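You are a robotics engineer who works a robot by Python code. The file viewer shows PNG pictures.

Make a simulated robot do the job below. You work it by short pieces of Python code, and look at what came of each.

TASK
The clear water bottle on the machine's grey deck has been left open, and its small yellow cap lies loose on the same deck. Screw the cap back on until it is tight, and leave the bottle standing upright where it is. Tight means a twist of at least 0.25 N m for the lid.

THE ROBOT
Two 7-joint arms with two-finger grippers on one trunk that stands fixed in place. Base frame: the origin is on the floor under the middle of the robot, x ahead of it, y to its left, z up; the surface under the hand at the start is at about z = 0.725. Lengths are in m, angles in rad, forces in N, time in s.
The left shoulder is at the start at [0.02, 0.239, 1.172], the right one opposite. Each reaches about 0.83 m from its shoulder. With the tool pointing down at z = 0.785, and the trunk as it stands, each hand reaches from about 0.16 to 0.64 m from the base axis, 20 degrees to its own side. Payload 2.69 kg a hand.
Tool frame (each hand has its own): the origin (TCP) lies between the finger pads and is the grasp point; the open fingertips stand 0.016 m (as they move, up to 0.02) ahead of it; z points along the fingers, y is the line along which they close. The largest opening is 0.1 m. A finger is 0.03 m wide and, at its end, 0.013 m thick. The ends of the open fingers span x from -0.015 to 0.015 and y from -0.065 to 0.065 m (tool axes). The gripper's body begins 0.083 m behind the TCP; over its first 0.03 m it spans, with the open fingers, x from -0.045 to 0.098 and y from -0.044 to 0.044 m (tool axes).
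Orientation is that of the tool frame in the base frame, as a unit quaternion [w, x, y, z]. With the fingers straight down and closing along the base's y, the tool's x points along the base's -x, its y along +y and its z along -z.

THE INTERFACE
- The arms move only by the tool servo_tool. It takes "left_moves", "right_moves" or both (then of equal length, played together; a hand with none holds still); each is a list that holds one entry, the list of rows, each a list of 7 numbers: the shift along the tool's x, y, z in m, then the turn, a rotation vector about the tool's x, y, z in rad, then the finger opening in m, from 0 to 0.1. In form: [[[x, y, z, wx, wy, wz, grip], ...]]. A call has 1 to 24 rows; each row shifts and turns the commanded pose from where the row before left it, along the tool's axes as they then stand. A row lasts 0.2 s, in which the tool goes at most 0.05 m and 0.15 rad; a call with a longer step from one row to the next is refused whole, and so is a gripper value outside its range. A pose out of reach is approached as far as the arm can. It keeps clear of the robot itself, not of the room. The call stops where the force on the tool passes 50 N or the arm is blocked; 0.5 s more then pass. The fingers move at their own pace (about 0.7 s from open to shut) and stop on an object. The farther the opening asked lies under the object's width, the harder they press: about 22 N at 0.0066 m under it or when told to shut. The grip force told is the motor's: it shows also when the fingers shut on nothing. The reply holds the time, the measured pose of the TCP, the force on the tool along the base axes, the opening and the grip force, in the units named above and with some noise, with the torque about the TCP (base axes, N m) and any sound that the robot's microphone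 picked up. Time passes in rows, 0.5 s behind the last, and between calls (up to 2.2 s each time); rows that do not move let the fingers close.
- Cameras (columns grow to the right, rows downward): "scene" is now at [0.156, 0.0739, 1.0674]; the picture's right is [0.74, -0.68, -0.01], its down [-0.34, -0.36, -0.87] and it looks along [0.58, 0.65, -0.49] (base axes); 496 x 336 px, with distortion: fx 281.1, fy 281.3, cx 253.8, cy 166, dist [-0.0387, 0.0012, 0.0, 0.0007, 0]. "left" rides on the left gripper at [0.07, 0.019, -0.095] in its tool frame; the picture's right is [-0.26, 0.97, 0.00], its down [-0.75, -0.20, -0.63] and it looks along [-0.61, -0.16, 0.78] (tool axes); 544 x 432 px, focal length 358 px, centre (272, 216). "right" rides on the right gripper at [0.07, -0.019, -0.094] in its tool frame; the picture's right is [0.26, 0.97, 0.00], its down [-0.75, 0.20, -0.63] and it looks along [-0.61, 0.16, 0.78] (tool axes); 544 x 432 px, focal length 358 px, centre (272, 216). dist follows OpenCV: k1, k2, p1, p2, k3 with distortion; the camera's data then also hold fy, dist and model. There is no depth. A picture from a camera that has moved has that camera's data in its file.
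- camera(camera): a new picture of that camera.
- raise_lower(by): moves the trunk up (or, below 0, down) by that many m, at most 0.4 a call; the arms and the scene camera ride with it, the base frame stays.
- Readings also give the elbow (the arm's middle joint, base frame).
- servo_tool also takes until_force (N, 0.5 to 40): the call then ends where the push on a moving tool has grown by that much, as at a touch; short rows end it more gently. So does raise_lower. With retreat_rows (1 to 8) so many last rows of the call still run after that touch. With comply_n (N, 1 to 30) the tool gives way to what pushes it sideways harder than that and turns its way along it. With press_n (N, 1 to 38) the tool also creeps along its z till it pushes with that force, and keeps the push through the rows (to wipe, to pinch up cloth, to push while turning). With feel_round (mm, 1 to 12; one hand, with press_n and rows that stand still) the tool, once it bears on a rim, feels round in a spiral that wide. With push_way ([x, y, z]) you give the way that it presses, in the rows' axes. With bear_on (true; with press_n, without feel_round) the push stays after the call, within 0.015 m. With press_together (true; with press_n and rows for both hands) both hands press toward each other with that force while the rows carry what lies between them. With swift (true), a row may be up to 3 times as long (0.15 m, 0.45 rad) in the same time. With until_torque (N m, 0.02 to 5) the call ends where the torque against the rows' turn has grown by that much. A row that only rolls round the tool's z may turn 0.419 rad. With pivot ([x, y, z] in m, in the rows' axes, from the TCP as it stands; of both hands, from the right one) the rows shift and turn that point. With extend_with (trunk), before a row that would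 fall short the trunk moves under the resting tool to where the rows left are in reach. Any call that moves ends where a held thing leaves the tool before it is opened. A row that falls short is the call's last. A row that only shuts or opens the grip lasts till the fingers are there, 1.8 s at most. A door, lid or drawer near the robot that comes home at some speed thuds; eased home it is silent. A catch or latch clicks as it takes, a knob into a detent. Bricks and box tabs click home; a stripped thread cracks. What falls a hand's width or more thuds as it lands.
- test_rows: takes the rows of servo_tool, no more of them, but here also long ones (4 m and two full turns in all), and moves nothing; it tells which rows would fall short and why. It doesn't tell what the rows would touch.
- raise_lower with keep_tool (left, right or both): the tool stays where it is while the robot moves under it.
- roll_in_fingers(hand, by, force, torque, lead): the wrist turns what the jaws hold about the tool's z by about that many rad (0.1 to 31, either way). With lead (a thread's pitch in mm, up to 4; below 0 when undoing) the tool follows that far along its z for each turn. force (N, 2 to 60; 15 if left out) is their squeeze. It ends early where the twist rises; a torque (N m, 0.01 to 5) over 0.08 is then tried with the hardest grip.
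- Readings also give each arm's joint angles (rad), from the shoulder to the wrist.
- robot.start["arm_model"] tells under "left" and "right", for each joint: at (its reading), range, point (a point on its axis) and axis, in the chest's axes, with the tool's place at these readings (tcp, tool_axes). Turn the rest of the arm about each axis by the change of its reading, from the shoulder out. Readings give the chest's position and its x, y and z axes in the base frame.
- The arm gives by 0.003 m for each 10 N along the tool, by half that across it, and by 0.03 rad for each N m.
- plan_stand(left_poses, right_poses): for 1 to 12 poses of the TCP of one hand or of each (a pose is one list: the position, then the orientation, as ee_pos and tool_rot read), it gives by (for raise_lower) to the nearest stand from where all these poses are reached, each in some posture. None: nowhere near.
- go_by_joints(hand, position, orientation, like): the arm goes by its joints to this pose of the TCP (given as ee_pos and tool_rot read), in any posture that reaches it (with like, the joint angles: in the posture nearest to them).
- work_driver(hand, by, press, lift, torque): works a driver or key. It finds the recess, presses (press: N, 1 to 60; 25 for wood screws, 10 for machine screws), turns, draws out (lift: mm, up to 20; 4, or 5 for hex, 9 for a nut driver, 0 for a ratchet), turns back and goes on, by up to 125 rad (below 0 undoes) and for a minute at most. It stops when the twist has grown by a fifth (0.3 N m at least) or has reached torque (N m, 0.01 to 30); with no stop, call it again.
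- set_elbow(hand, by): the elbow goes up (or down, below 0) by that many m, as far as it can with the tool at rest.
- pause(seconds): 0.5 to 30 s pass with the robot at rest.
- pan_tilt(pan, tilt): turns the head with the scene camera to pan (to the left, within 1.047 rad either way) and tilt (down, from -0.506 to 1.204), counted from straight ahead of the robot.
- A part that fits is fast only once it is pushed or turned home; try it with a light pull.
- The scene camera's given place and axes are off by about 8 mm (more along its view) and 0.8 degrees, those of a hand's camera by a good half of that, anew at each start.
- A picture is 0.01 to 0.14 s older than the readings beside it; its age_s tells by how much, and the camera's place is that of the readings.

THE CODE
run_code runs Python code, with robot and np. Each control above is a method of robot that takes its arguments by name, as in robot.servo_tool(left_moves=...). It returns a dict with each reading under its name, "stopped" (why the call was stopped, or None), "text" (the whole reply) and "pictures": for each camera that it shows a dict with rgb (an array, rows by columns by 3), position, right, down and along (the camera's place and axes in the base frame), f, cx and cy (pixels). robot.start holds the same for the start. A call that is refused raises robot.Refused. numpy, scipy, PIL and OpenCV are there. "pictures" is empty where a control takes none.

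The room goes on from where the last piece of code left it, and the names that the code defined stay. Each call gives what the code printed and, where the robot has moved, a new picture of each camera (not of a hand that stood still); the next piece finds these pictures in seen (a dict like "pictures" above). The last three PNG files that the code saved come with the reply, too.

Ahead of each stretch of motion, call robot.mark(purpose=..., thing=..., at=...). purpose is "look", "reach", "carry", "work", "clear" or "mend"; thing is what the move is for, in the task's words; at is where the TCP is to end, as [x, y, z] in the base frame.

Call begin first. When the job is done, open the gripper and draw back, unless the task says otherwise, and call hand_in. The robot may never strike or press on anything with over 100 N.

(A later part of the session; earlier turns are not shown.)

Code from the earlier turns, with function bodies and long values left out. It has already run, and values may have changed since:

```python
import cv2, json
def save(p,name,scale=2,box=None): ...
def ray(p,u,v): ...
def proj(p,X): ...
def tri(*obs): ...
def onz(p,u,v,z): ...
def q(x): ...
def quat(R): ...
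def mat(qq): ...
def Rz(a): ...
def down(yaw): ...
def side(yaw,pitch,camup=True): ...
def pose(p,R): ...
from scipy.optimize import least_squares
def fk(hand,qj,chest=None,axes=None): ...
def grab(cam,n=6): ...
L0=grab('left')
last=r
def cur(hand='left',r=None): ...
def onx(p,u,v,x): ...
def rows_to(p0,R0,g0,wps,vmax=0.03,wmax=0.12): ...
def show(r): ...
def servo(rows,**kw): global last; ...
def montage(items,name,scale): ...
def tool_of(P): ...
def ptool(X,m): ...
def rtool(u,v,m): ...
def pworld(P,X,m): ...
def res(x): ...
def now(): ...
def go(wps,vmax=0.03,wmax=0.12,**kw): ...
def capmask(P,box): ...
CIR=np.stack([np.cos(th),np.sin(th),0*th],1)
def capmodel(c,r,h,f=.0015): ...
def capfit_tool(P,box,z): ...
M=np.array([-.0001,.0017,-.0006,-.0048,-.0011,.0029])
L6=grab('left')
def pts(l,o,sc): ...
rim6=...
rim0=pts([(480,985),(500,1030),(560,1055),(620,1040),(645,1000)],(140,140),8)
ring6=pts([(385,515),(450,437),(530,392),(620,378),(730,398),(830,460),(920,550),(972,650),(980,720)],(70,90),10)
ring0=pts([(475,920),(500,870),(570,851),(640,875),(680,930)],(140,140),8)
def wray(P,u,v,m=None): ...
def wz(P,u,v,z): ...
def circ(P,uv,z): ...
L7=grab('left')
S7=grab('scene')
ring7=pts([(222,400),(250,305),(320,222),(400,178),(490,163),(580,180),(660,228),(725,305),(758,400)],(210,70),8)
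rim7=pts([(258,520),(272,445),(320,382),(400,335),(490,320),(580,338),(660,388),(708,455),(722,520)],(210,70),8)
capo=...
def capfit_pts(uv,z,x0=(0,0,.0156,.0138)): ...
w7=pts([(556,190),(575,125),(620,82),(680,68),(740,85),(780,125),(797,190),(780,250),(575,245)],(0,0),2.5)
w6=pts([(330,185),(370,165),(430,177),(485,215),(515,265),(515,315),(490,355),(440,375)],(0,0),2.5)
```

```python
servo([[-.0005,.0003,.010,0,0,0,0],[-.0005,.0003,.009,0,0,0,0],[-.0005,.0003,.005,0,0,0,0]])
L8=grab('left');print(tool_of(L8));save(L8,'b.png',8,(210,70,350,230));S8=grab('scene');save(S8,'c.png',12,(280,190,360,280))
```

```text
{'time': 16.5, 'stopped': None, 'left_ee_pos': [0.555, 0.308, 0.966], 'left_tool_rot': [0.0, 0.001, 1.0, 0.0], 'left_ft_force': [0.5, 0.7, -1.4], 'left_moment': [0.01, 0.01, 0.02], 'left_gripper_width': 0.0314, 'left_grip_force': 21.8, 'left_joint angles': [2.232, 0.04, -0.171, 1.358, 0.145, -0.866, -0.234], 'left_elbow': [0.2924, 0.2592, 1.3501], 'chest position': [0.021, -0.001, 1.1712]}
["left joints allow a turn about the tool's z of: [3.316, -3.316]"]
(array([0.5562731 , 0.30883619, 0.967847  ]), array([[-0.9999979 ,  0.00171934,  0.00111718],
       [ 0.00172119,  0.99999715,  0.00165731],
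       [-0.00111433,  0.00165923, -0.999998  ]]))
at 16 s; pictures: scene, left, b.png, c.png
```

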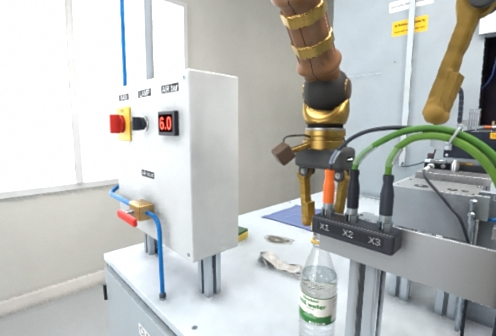

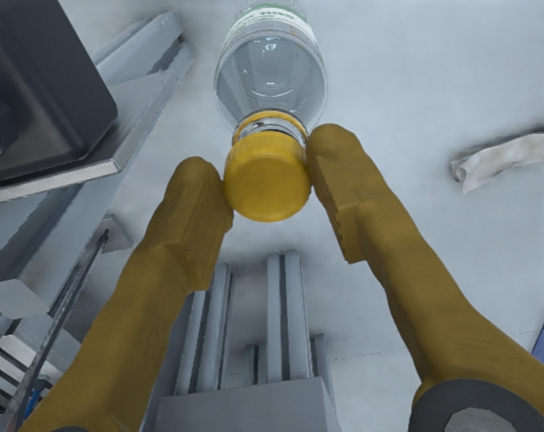

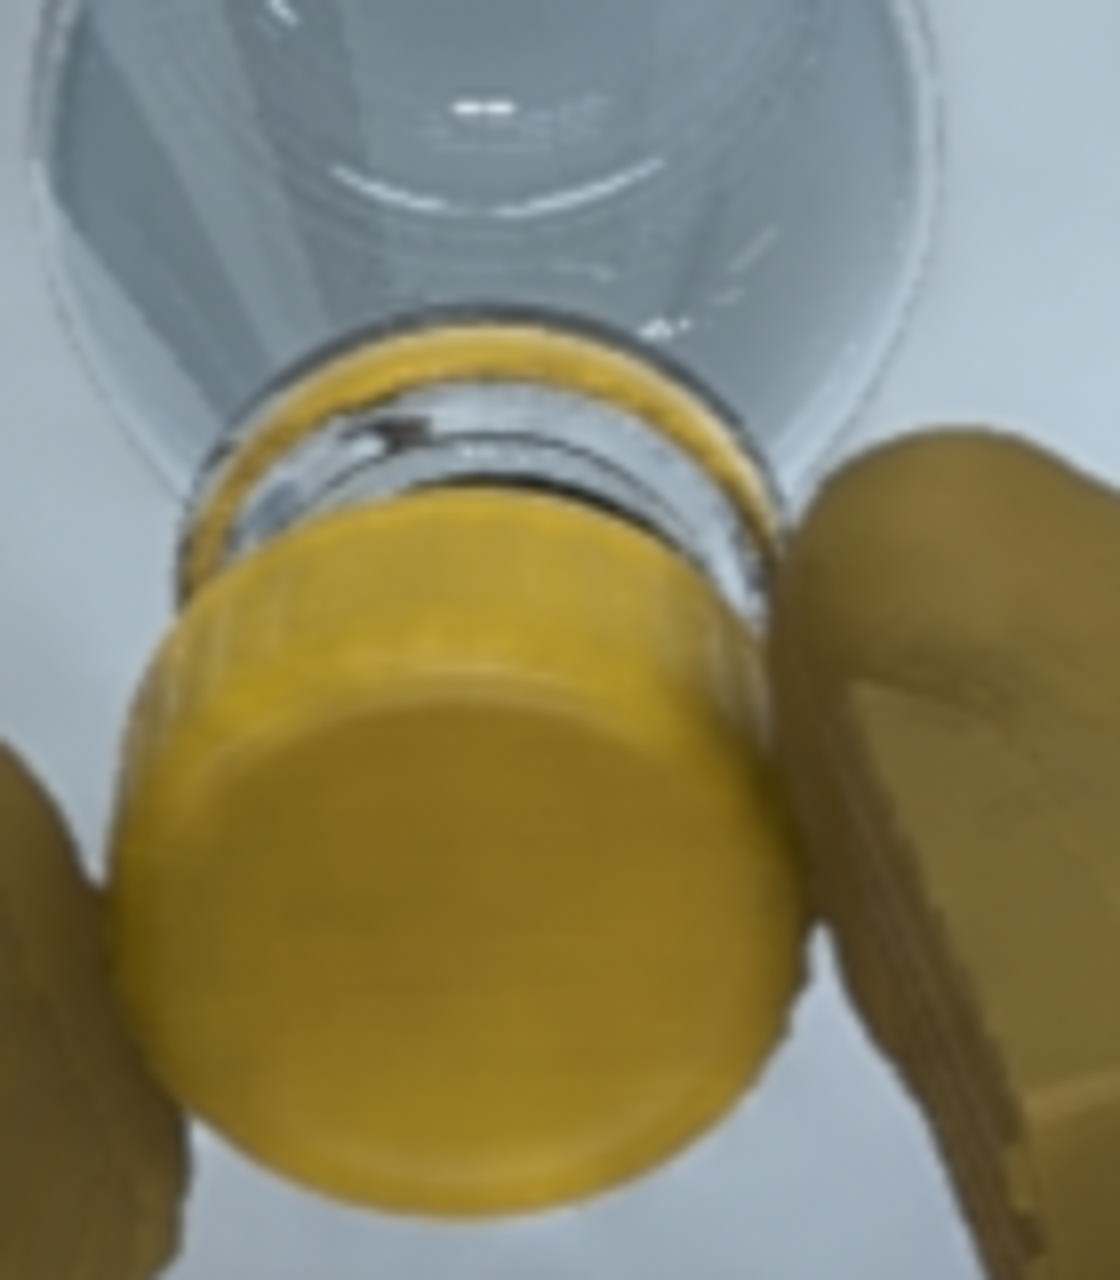

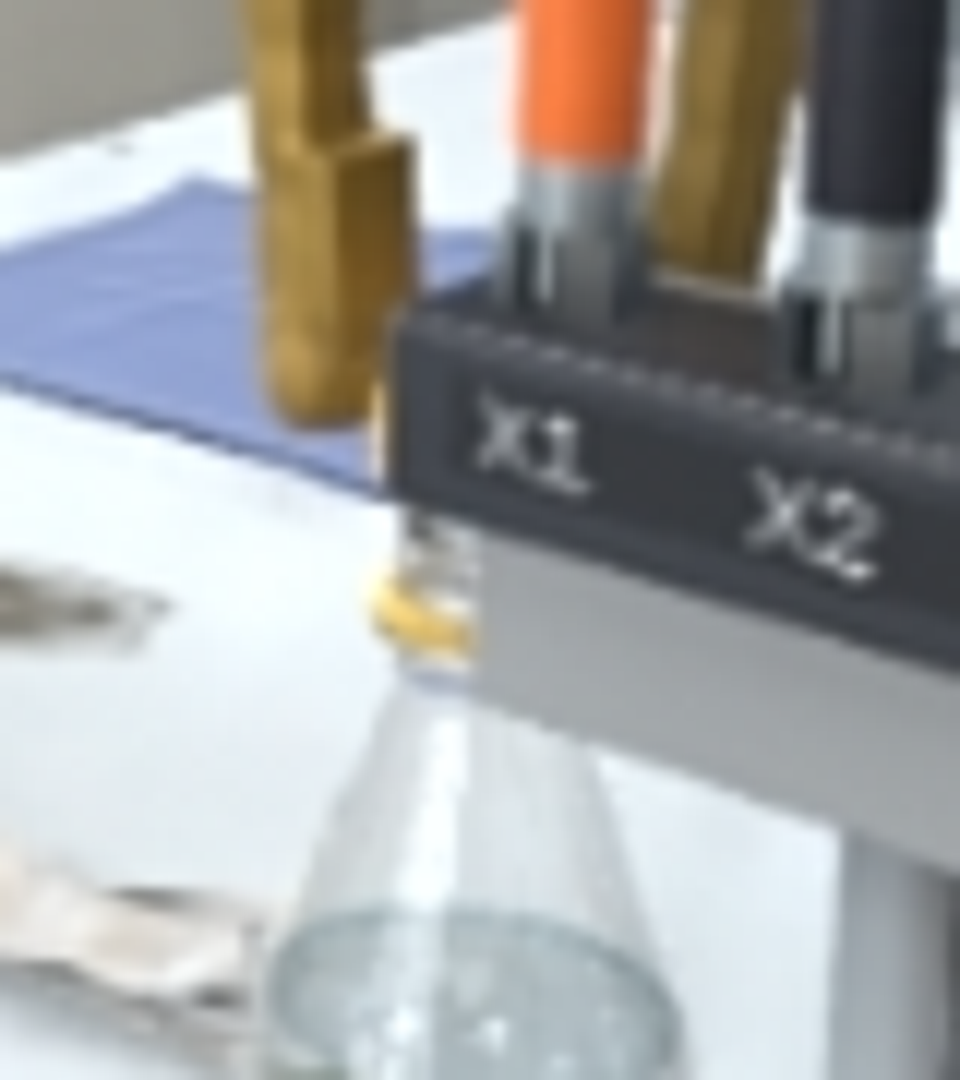

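```python
ring8=pts([(188,570),(215,490),(280,405),(370,347),(480,323),(580,338),(670,387),(735,455),(775,530)],(210,70),8)
def circ_tool(uv,z):
    X=[]
    for u,v in uv:
        o,d=rtool(u,v,M);X.append((o+d*(z-o[2])/d[2])[:2])
    X=np.array(X);f=least_squares(lambda c:np.linalg.norm(X-c[:2],axis=1)-c[2],[0,0,.015],x_scale=.001);return f.x.round(4),np.abs(f.fun).max().round(4)
for z in(.035,.037,.039,.041):print(z,circ_tool(ring8,z))
for z in(.060,.062,.064):print('L7',z,circ_tool(ring7,z))
```

```text
0.035 (array([0.0025, 0.0018, 0.015 ]), np.float64(0.0002))
0.037 (array([0.0015, 0.0015, 0.0152]), np.float64(0.0002))
0.039 (array([0.0005, 0.0013, 0.0154]), np.float64(0.0002))
0.041 (array([-0.0006,  0.001 ,  0.0156]), np.float64(0.0002))
L7 0.06 (array([0.0006, 0.0014, 0.0154]), np.float64(0.0002))
L7 0.062 (array([-0.0002,  0.0012,  0.0156]), np.float64(0.0002))
L7 0.064 (array([-0.0011,  0.0009,  0.0158]), np.float64(0.0002))
at 16 s; pictures: none, as the robot has not moved
```

```python
servo([[-.0006,.0012,.001,0,0,0,0]]+[[0,0,.001,0,0,0,0]]*16,until_force=3.0)
L9=grab('left');print(tool_of(L9));save(L9,'b.png',8,(210,70,350,230));S9=grab('scene');save(S9,'c.png',12,(280,190,360,280))
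```

```text
{'time': 18.8, 'stopped': "stopped in row 9 (left hand): the force on the tool changed by as much as was asked; the commanded pose now lies on the row's line, as far along as the tool got", 'left_ee_pos': [0.5557, 0.3114, 0.9588], 'left_tool_rot': [0.0, 0.001, 1.0, 0.0], 'left_ft_force': [0.6, -0.3, 0.1], 'left_moment': [-0.05, -0.03, 0.02], 'left_gripper_width': 0.0314, 'left_grip_force': 21.9, 'left_joint angles': [2.22, 0.047, -0.171, 1.356, 0.143, -0.855, -0.237], 'left_elbow': [0.2963, 0.2587, 1.3428], 'chest position': [0.0209, -0.0011, 1.1712]}
["left joints allow a turn about the tool's z of: [3.316, -3.491]", "stopped in row 9 (left hand): the force on the tool changed by as much as was asked; the commanded pose now lies on the row's line, as far along as the tool got"]
(array([0.55572505, 0.31130807, 0.96080304]), array([[-9.99991539e-01,  4.11349286e-03,  3.15113425e-05],
       [ 4.11349148e-03,  9.99991539e-01, -4.38477929e-05],
       [-3.16914434e-05, -4.37178003e-05, -9.99999999e-01]]))
at 19 s; pictures: scene, left, b.png, c.png
```

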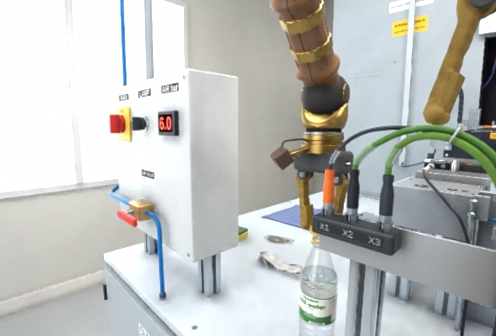

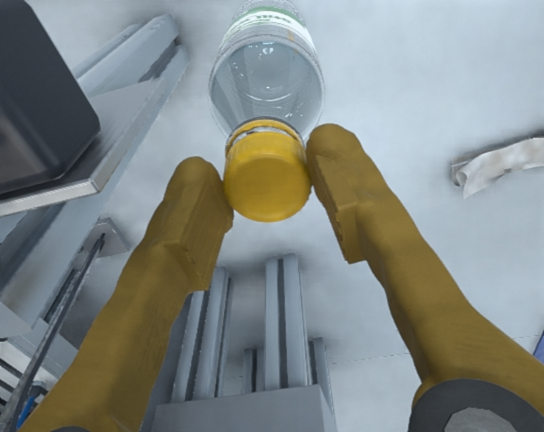

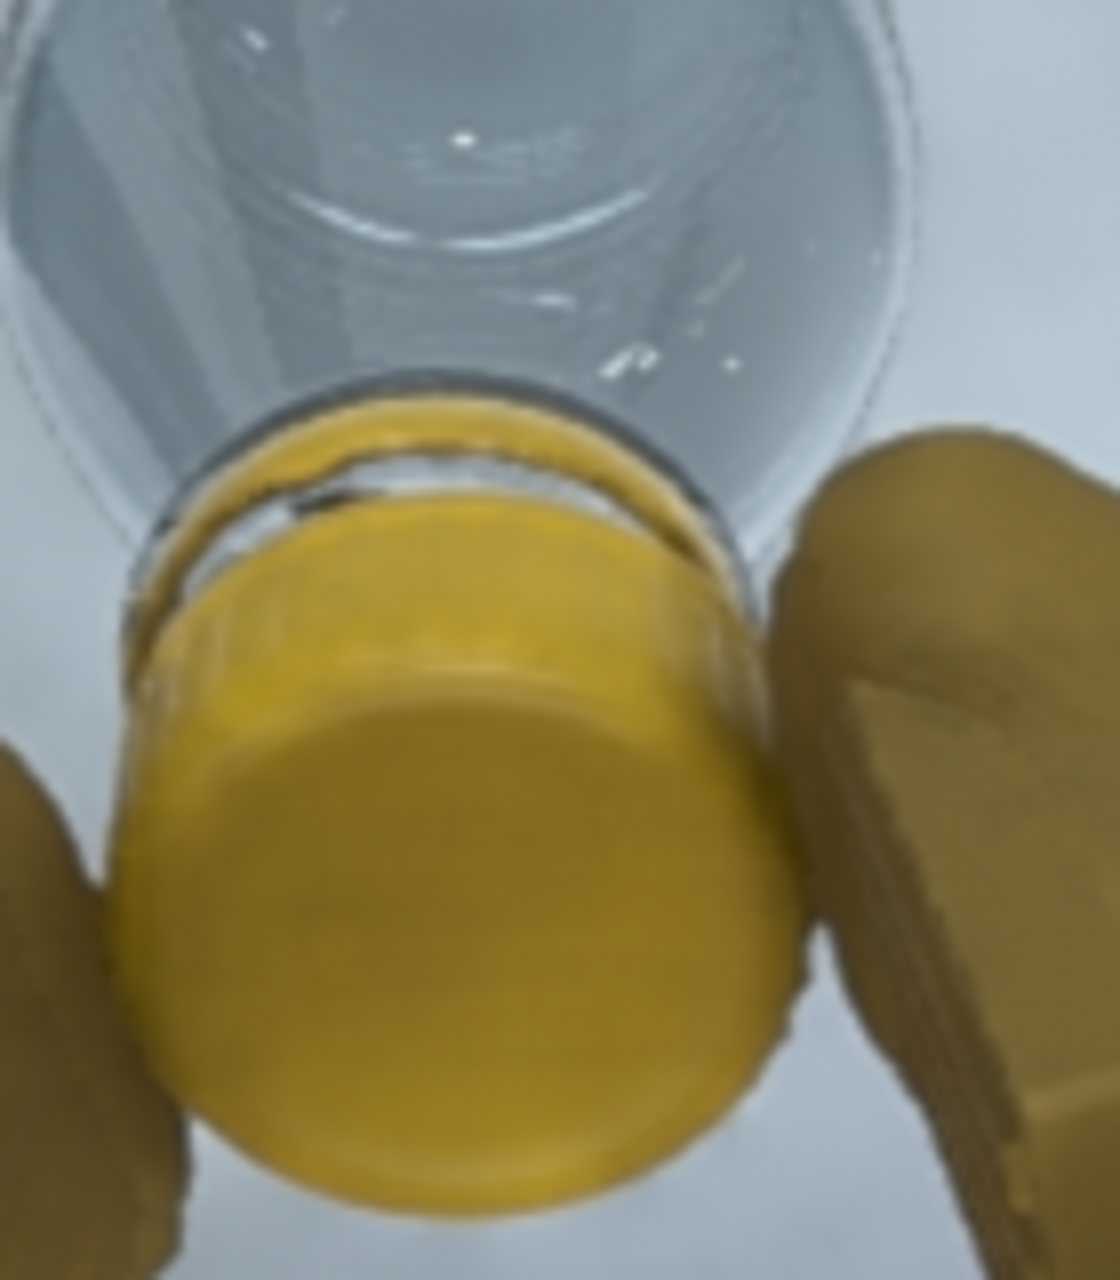

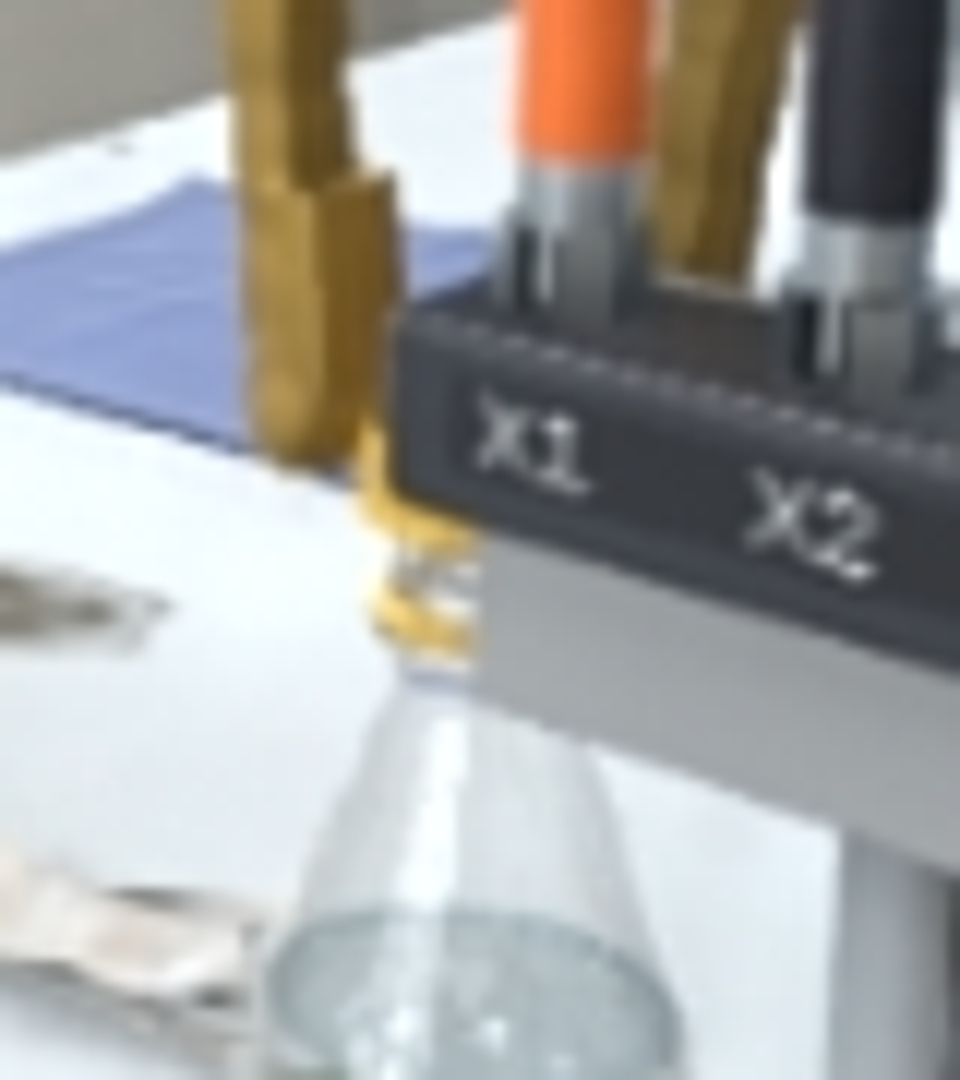

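```python
ring9=pts([(135,640),(165,565),(230,480),(320,420),(440,394),(540,407),(630,452),(700,520),(735,585)],(210,70),8)
for z in(.029,.031,.033,.035):print(z,circ_tool(ring9,z))
for z in(.015,.017,.019,.021):print(z,[ (ptool([0,0,z]+CIR[:1]*.0156,M)).round(1)])
print(last['text'])
```

```text
0.029 (array([ 0.0021, -0.0003,  0.0151]), np.float64(0.0003))
0.031 (array([ 0.001 , -0.0006,  0.0153]), np.float64(0.0003))
0.033 (array([-0.    , -0.001 ,  0.0155]), np.float64(0.0003))
0.035 (array([-0.0011, -0.0013,  0.0158]), np.float64(0.0003))
0.015 [array([[255.3, 142.6]])]
0.017 [array([[255.5, 139.8]])]
0.019 [array([[255.7, 137.1]])]
0.021 [array([[255.9, 134.5]])]
time: 18.8
left_ee_pos: [0.5557, 0.3114, 0.9588]
left_tool_rot: [0.0, 0.001, 1.0, 0.0]
left_ft_force: [0.6, -0.3, 0.1]
left_moment: [-0.05, -0.03, 0.02]
left_gripper_width: 0.0314
left_grip_force: 21.9
left_joint angles: [2.22, 0.047, -0.171, 1.356, 0.143, -0.855, -0.237]
left_elbow: [0.2963, 0.2587, 1.3428]
right_ee_pos: [0.4244, 0.0685, 1.1325]
right_tool_rot: [0.0, 0.0, 1.0, -0.001]
right_ft_force: [-0.3, -0.6, 0.0]
right_moment: [0.0, 0.0, -0.03]
right_gripper_width: 0.1
right_grip_force: 0.2
right_joint angles: [2.072, 0.01, 1.471, 1.356, 2.063, 1.59, -1.817]
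right_elbow: [0.3033, -0.2118, 1.3257]
left joints allow a turn about the tool's z of: [3.316, -3.491]
trunk travel left (down, up): [-0.399, 0.291]
chest position: [0.0209, -0.0011, 1.1712]
chest axes: [[0.9998, 0.0, -0.0174], [0.0, 1.0, 0.0], [0.0174, 0.0, 0.9998]]
head pan, tilt: [0.799, 0.119]
stopped in row 9 (left hand): the force on the tool changed by as much as was asked; the commanded pose now lies on the row's line, as far along as the tool got
at 19 s; pictures: none, as the robot has not moved
```

```python
robot.mark(purpose='work',thing='yellow cap',at=[.556,.3105,.955])
servo([[-.0006,-.0011,0,0,0,0,0]]+[[0,0,0,0,0,0,0]]*5,press_n=5)
L10=grab('left');print(tool_of(L10));save(L10,'b.png',8,(210,70,350,230));S10=grab('scene');save(S10,'c.png',12,(280,190,360,280))
```

```text
{'time': 20.2, 'stopped': None, 'left_ee_pos': [0.557, 0.3115, 0.9608], 'left_tool_rot': [0.001, 0.001, 1.0, 0.0], 'left_ft_force': [0.0, 0.9, 4.0], 'left_moment': [-0.05, -0.04, -0.01], 'left_gripper_width': 0.0314, 'left_grip_force': 22.4, 'left_joint angles': [2.217, 0.045, -0.169, 1.349, 0.145, -0.857, -0.236], 'left_elbow': [0.295, 0.2592, 1.3406], 'chest position': [0.0206, -0.0012, 1.1712]}
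["left joints allow a turn about the tool's z of: [3.316, -3.491]"]
(array([0.55673252, 0.31110424, 0.96174321]), array([[-9.99995676e-01,  2.79816174e-03,  9.04043976e-04],
       [ 2.79911887e-03,  9.99995522e-01,  1.05919140e-03],
       [-9.01076138e-04,  1.06171735e-03, -9.99999030e-01]]))
at 20 s; pictures: scene, b.png, c.png
```

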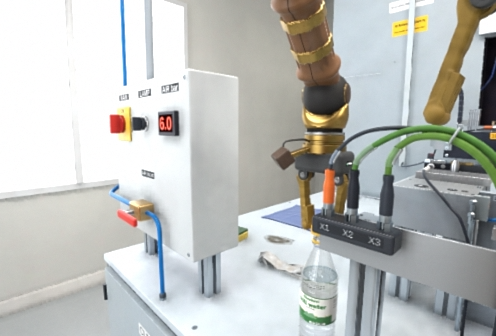

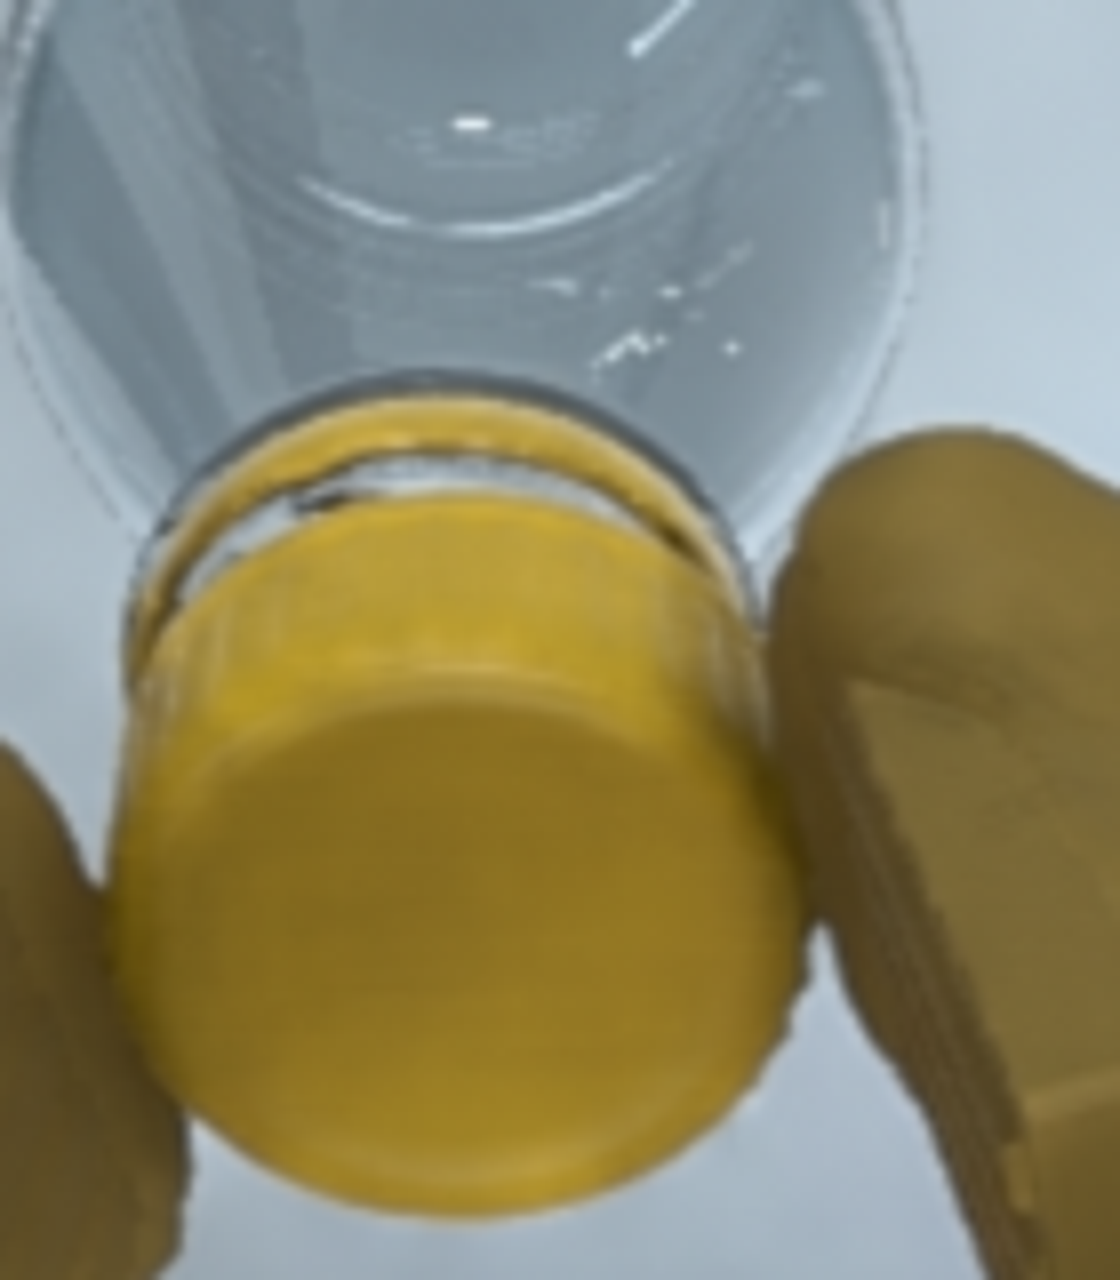

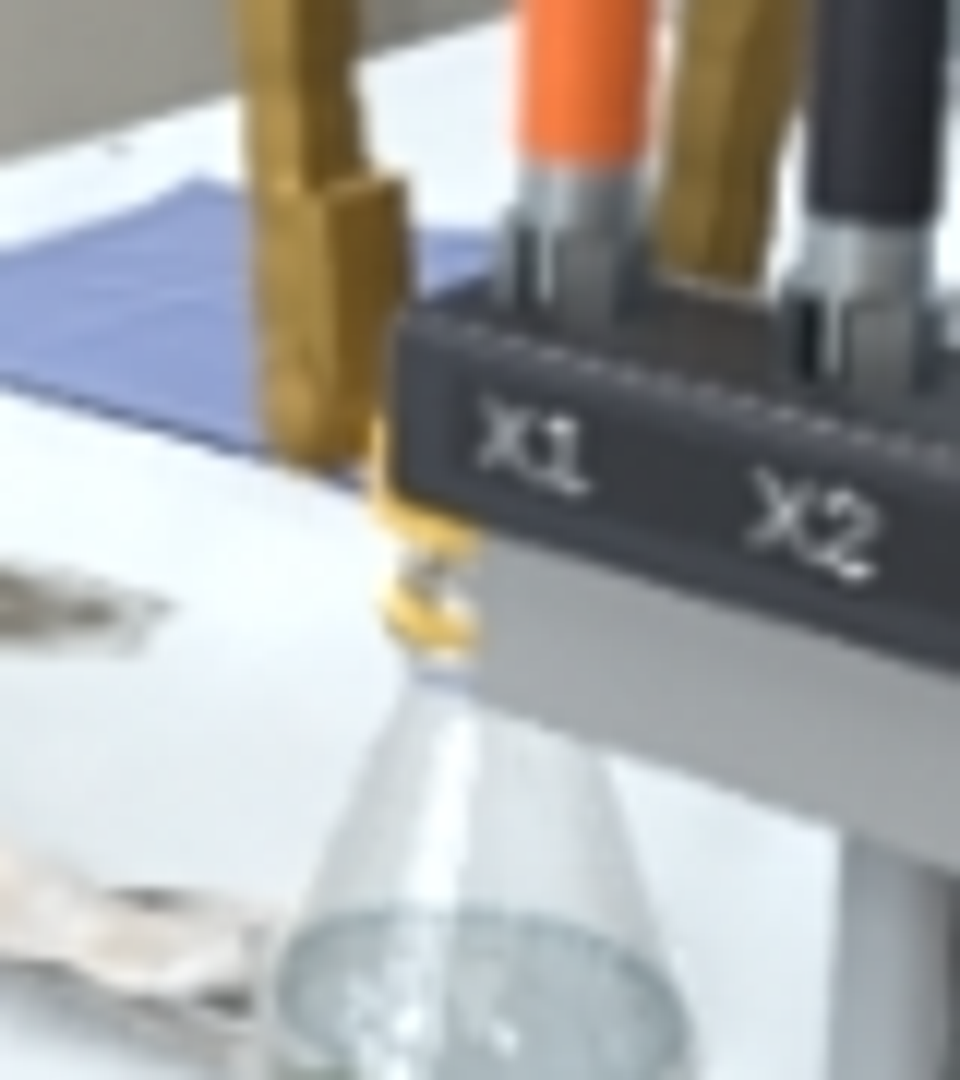

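```python
servo([[0,0,-.0022,0,0,0,0],[0,0,0,0,0,0,0]])
L11=grab('left');print(tool_of(L11));save(L11,'b.png',8,(210,70,350,230));S11=grab('scene');save(S11,'c.png',12,(280,190,360,280))
```

```text
{'time': 21.2, 'stopped': None, 'left_ee_pos': [0.5572, 0.3099, 0.9593], 'left_tool_rot': [0.0, 0.001, 1.0, 0.0], 'left_ft_force': [1.0, 0.0, 0.4], 'left_moment': [-0.01, -0.01, -0.02], 'left_gripper_width': 0.0314, 'left_grip_force': 22.3, 'left_joint angles': [2.218, 0.044, -0.169, 1.353, 0.145, -0.857, -0.234], 'left_elbow': [0.2935, 0.255, 1.3466], 'chest position': [0.021, -0.0011, 1.1712]}
["left joints allow a turn about the tool's z of: [3.316, -3.491]"]
(array([0.55610497, 0.3098787 , 0.96141407]), array([[-9.99996378e-01,  2.64915390e-03, -4.75850693e-04],
       [ 2.64781499e-03,  9.99992595e-01,  2.79263853e-03],
       [ 4.83245299e-04,  2.79136845e-03, -9.99995987e-01]]))
at 21 s; pictures: scene, b.png, c.png
```

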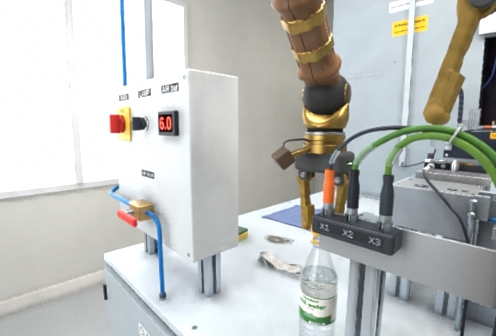

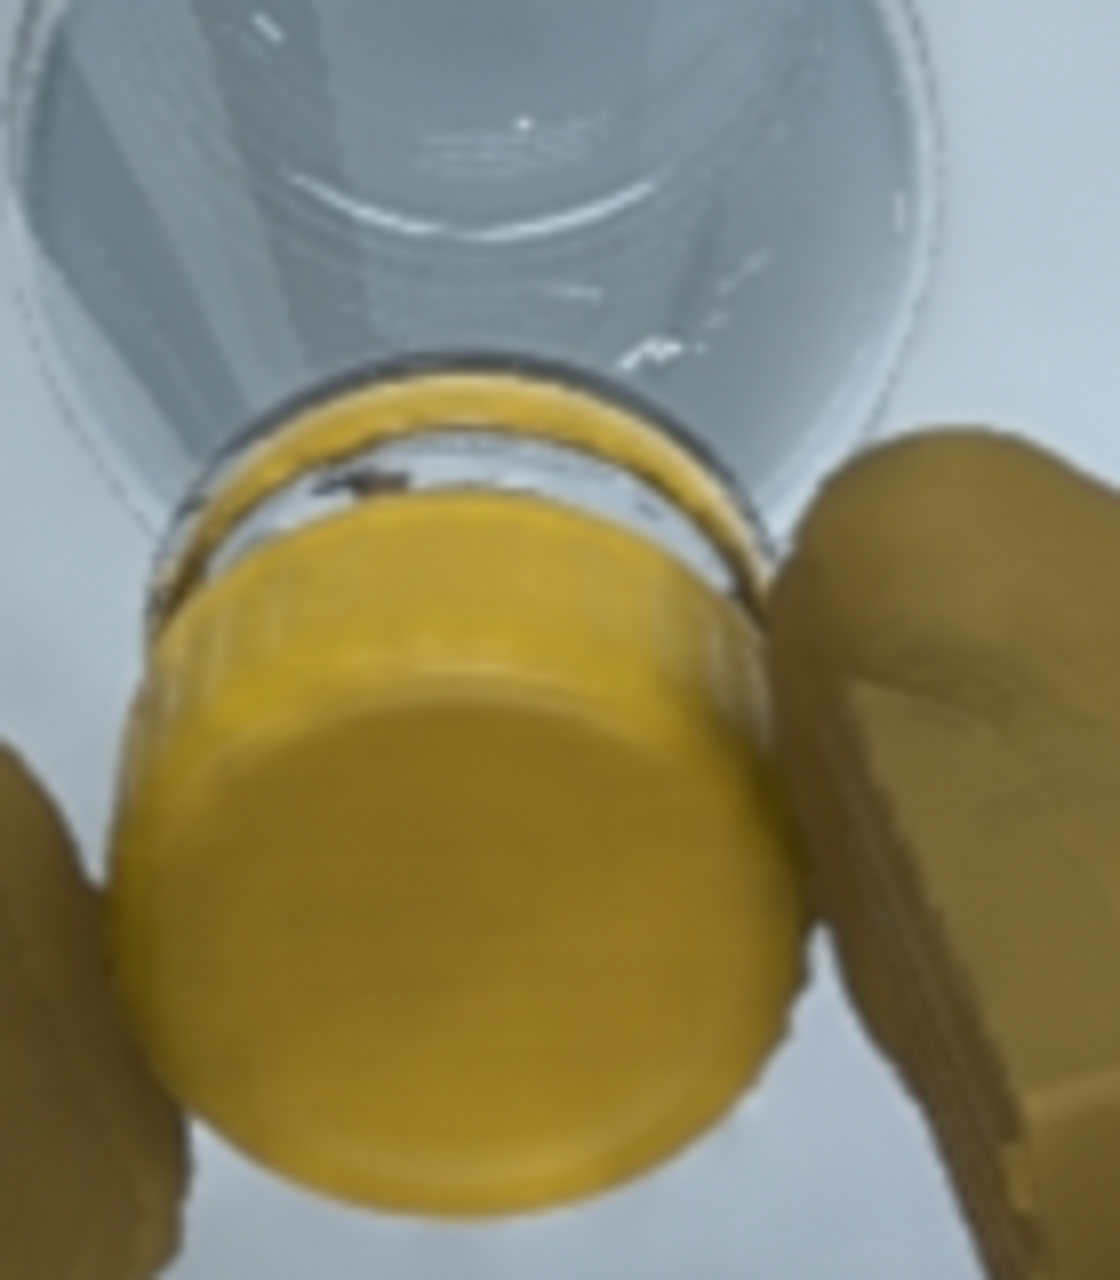

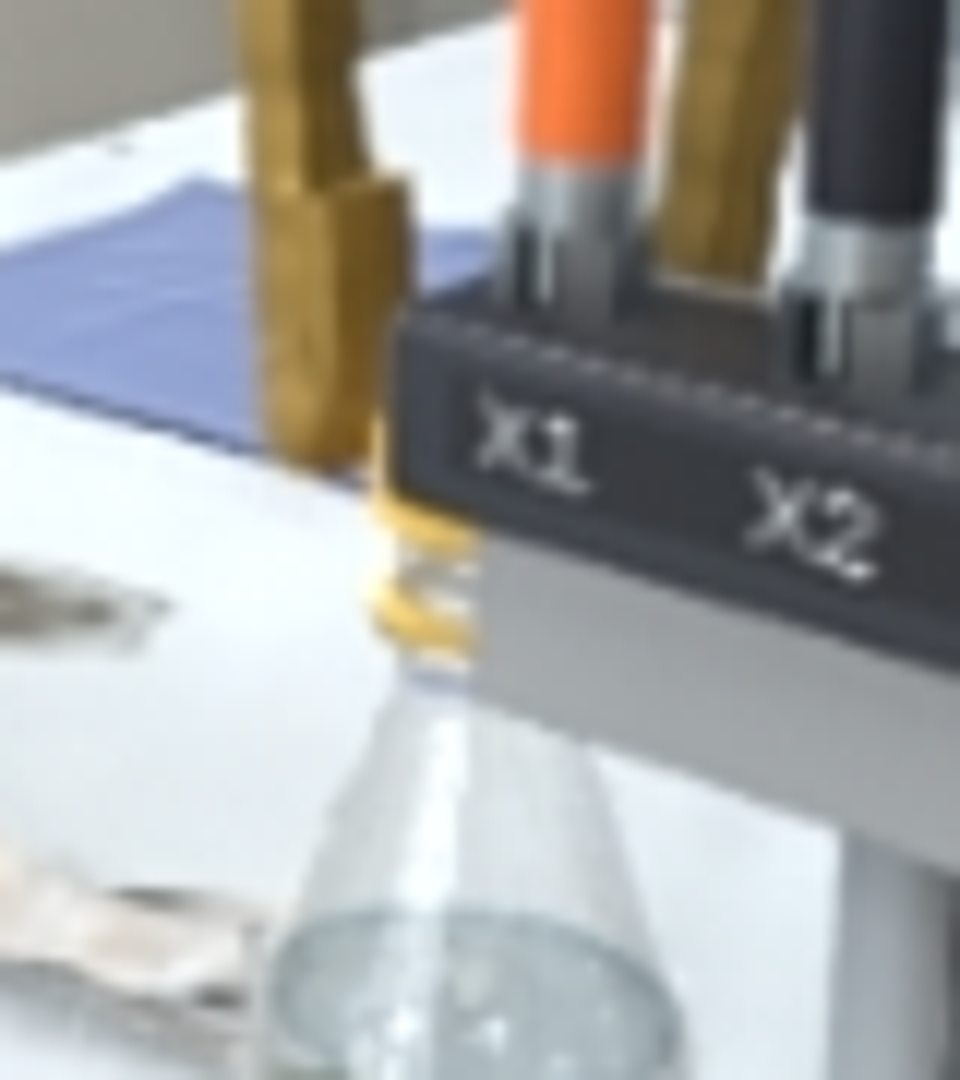

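```python
ring11=pts([(165,595),(195,530),(260,455),(350,398),(465,372),(570,387),(660,432),(725,500),(765,580)],(210,70),8)
for z in(.031,.033,.035):print(z,circ_tool(ring11,z))
servo([[0,0,0,0,0,0,0]]*7,press_n=5)
L12=grab('left');print(tool_of(L12));save(L12,'b.png',8,(210,70,350,230));S12=grab('scene');save(S12,'c.png',12,(280,190,360,280))
```

```text
0.031 (array([0.0019, 0.0009, 0.0152]), np.float64(0.0003))
0.033 (array([0.0008, 0.0006, 0.0154]), np.float64(0.0003))
0.035 (array([-0.0003,  0.0002,  0.0157]), np.float64(0.0003))
{'time': 23.0, 'stopped': None, 'left_ee_pos': [0.5576, 0.3096, 0.9591], 'left_tool_rot': [0.002, 0.002, 1.0, 0.001], 'left_ft_force': [0.0, 0.0, 5.7], 'left_moment': [-0.03, -0.05, 0.0], 'left_gripper_width': 0.0314, 'left_grip_force': 21.7, 'left_joint angles': [2.217, 0.044, -0.168, 1.351, 0.145, -0.853, -0.234], 'left_elbow': [0.2924, 0.2587, 1.3426], 'chest position': [0.0204, -0.0013, 1.1712]}
["left joints allow a turn about the tool's z of: [3.316, -3.491]"]
(array([0.55774284, 0.30987787, 0.96099951]), array([[-9.99982690e-01,  3.88977815e-03,  4.41463538e-03],
       [ 3.89215970e-03,  9.99992285e-01,  5.31003783e-04],
       [-4.41253583e-03,  5.48177057e-04, -9.99990114e-01]]))
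at 23 s; pictures: scene, b.png, c.png
```

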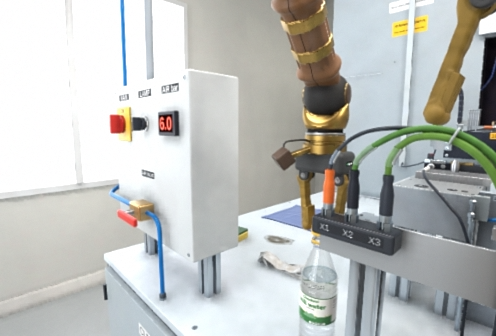

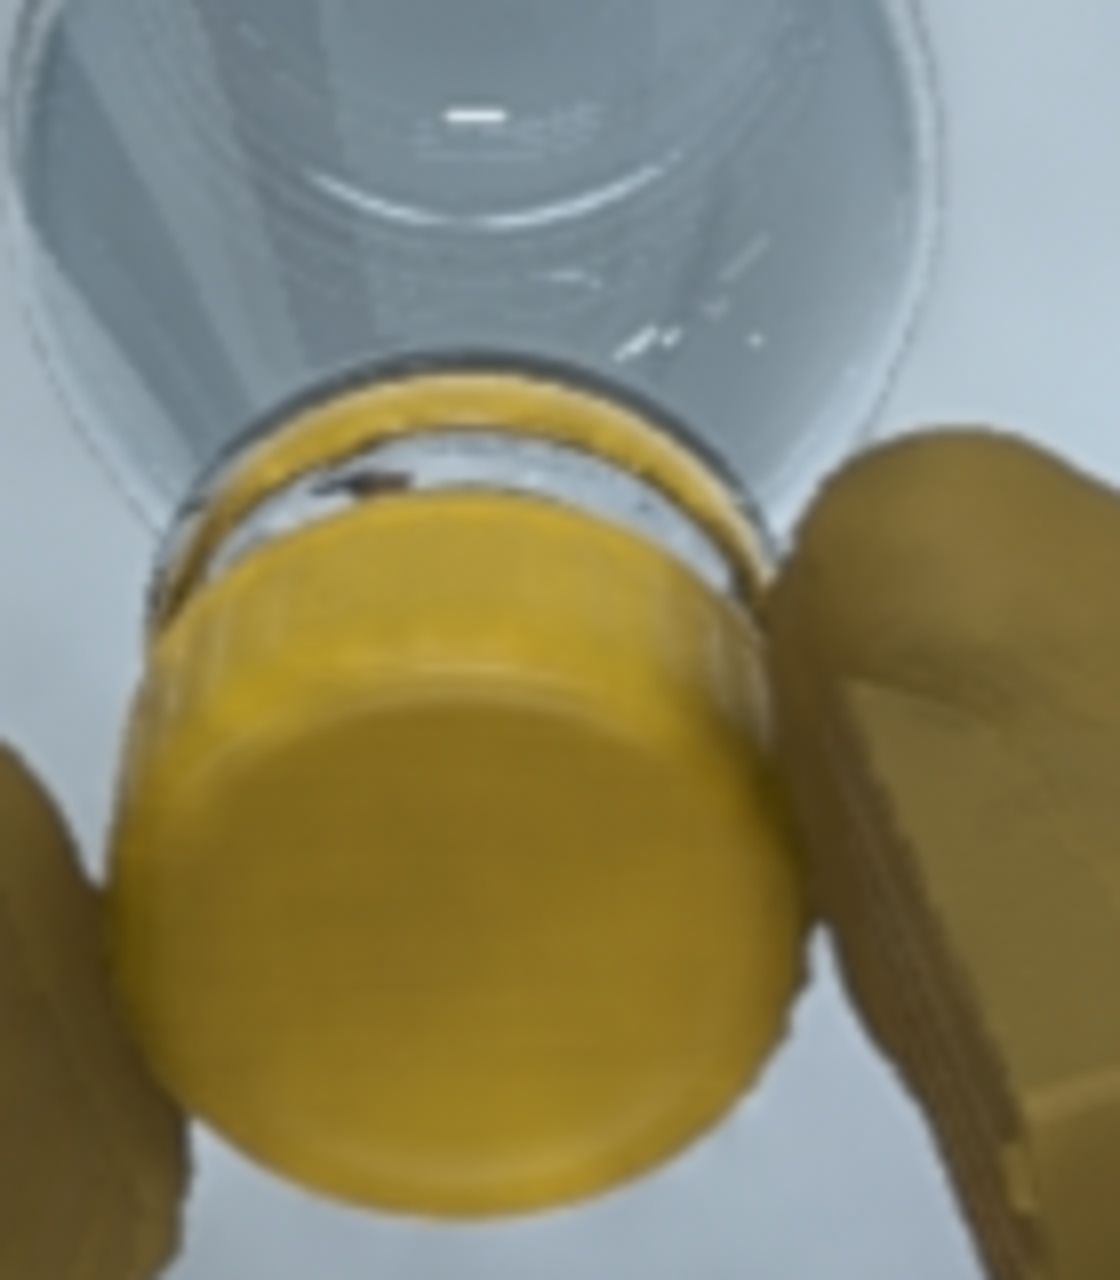

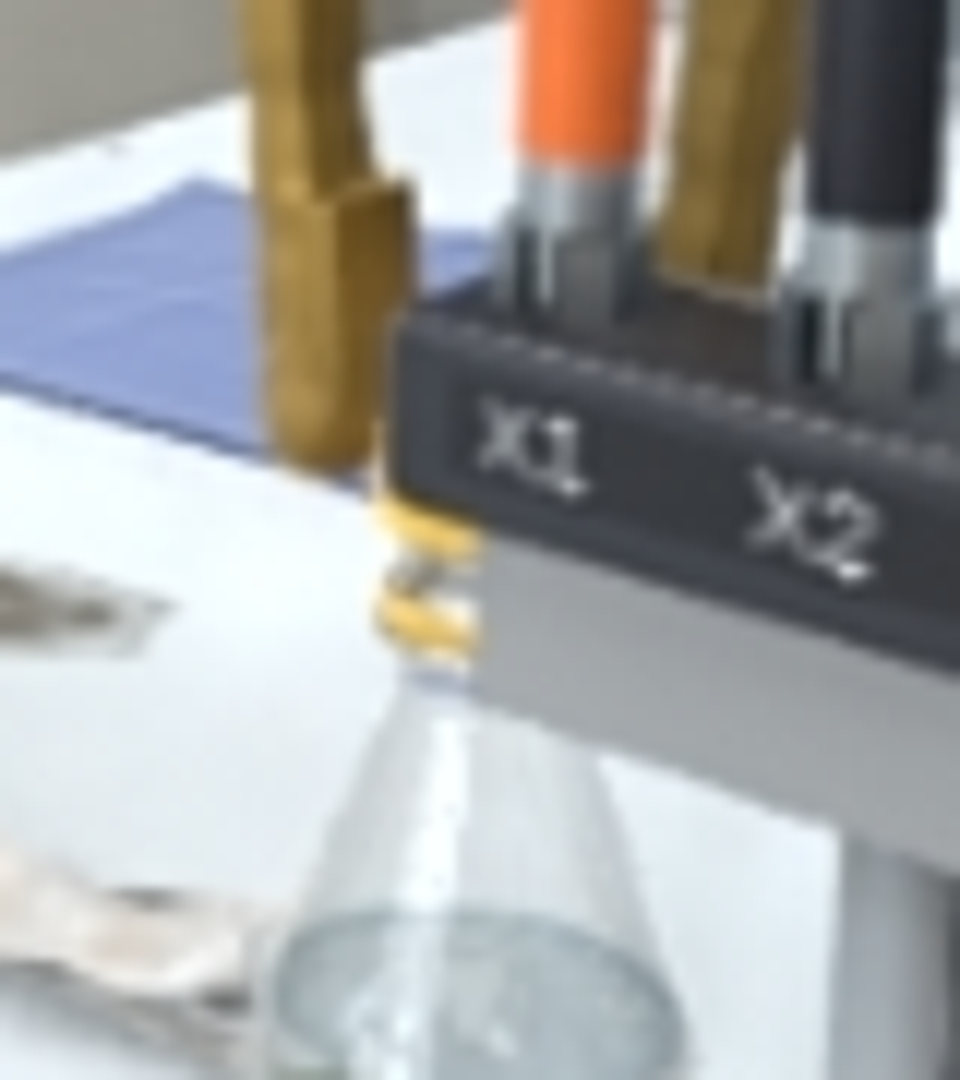

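```python
servo([[0,0,0,0,0,.15,0]]*11,press_n=6,until_torque=.2,pivot=[.0008,0,0])
L13=grab('left');print(tool_of(L13));save(L13,'b.png',8,(210,70,350,230));S13=grab('scene');save(S13,'c.png',12,(280,190,360,280));save(S13,'a.png',5,(230,100,410,336))
```

```text
{'time': 25.9, 'stopped': None, 'left_ee_pos': [0.5562, 0.3099, 0.9535], 'left_tool_rot': [0.002, 0.733, 0.68, 0.002], 'left_ft_force': [-0.5, -0.5, 5.5], 'left_moment': [-0.02, 0.04, 0.05], 'left_gripper_width': 0.0314, 'left_grip_force': 21.9, 'left_joint angles': [2.208, 0.279, 0.147, 1.358, -0.375, -0.864, -1.539], 'left_elbow': [0.288, 0.3231, 1.3351], 'chest position': [0.0206, -0.0013, 1.1712]}
["left joints allow a turn about the tool's z of: [1.745, -5.236]"]
(array([0.55838879, 0.30899802, 0.95434194]), array([[ 0.07382799,  0.99723463,  0.00851602],
       [ 0.99726668, -0.07385009,  0.00231014],
       [ 0.00293266,  0.00832219, -0.99996107]]))
at 26 s; pictures: scene, left, b.png, c.png, a.png
```

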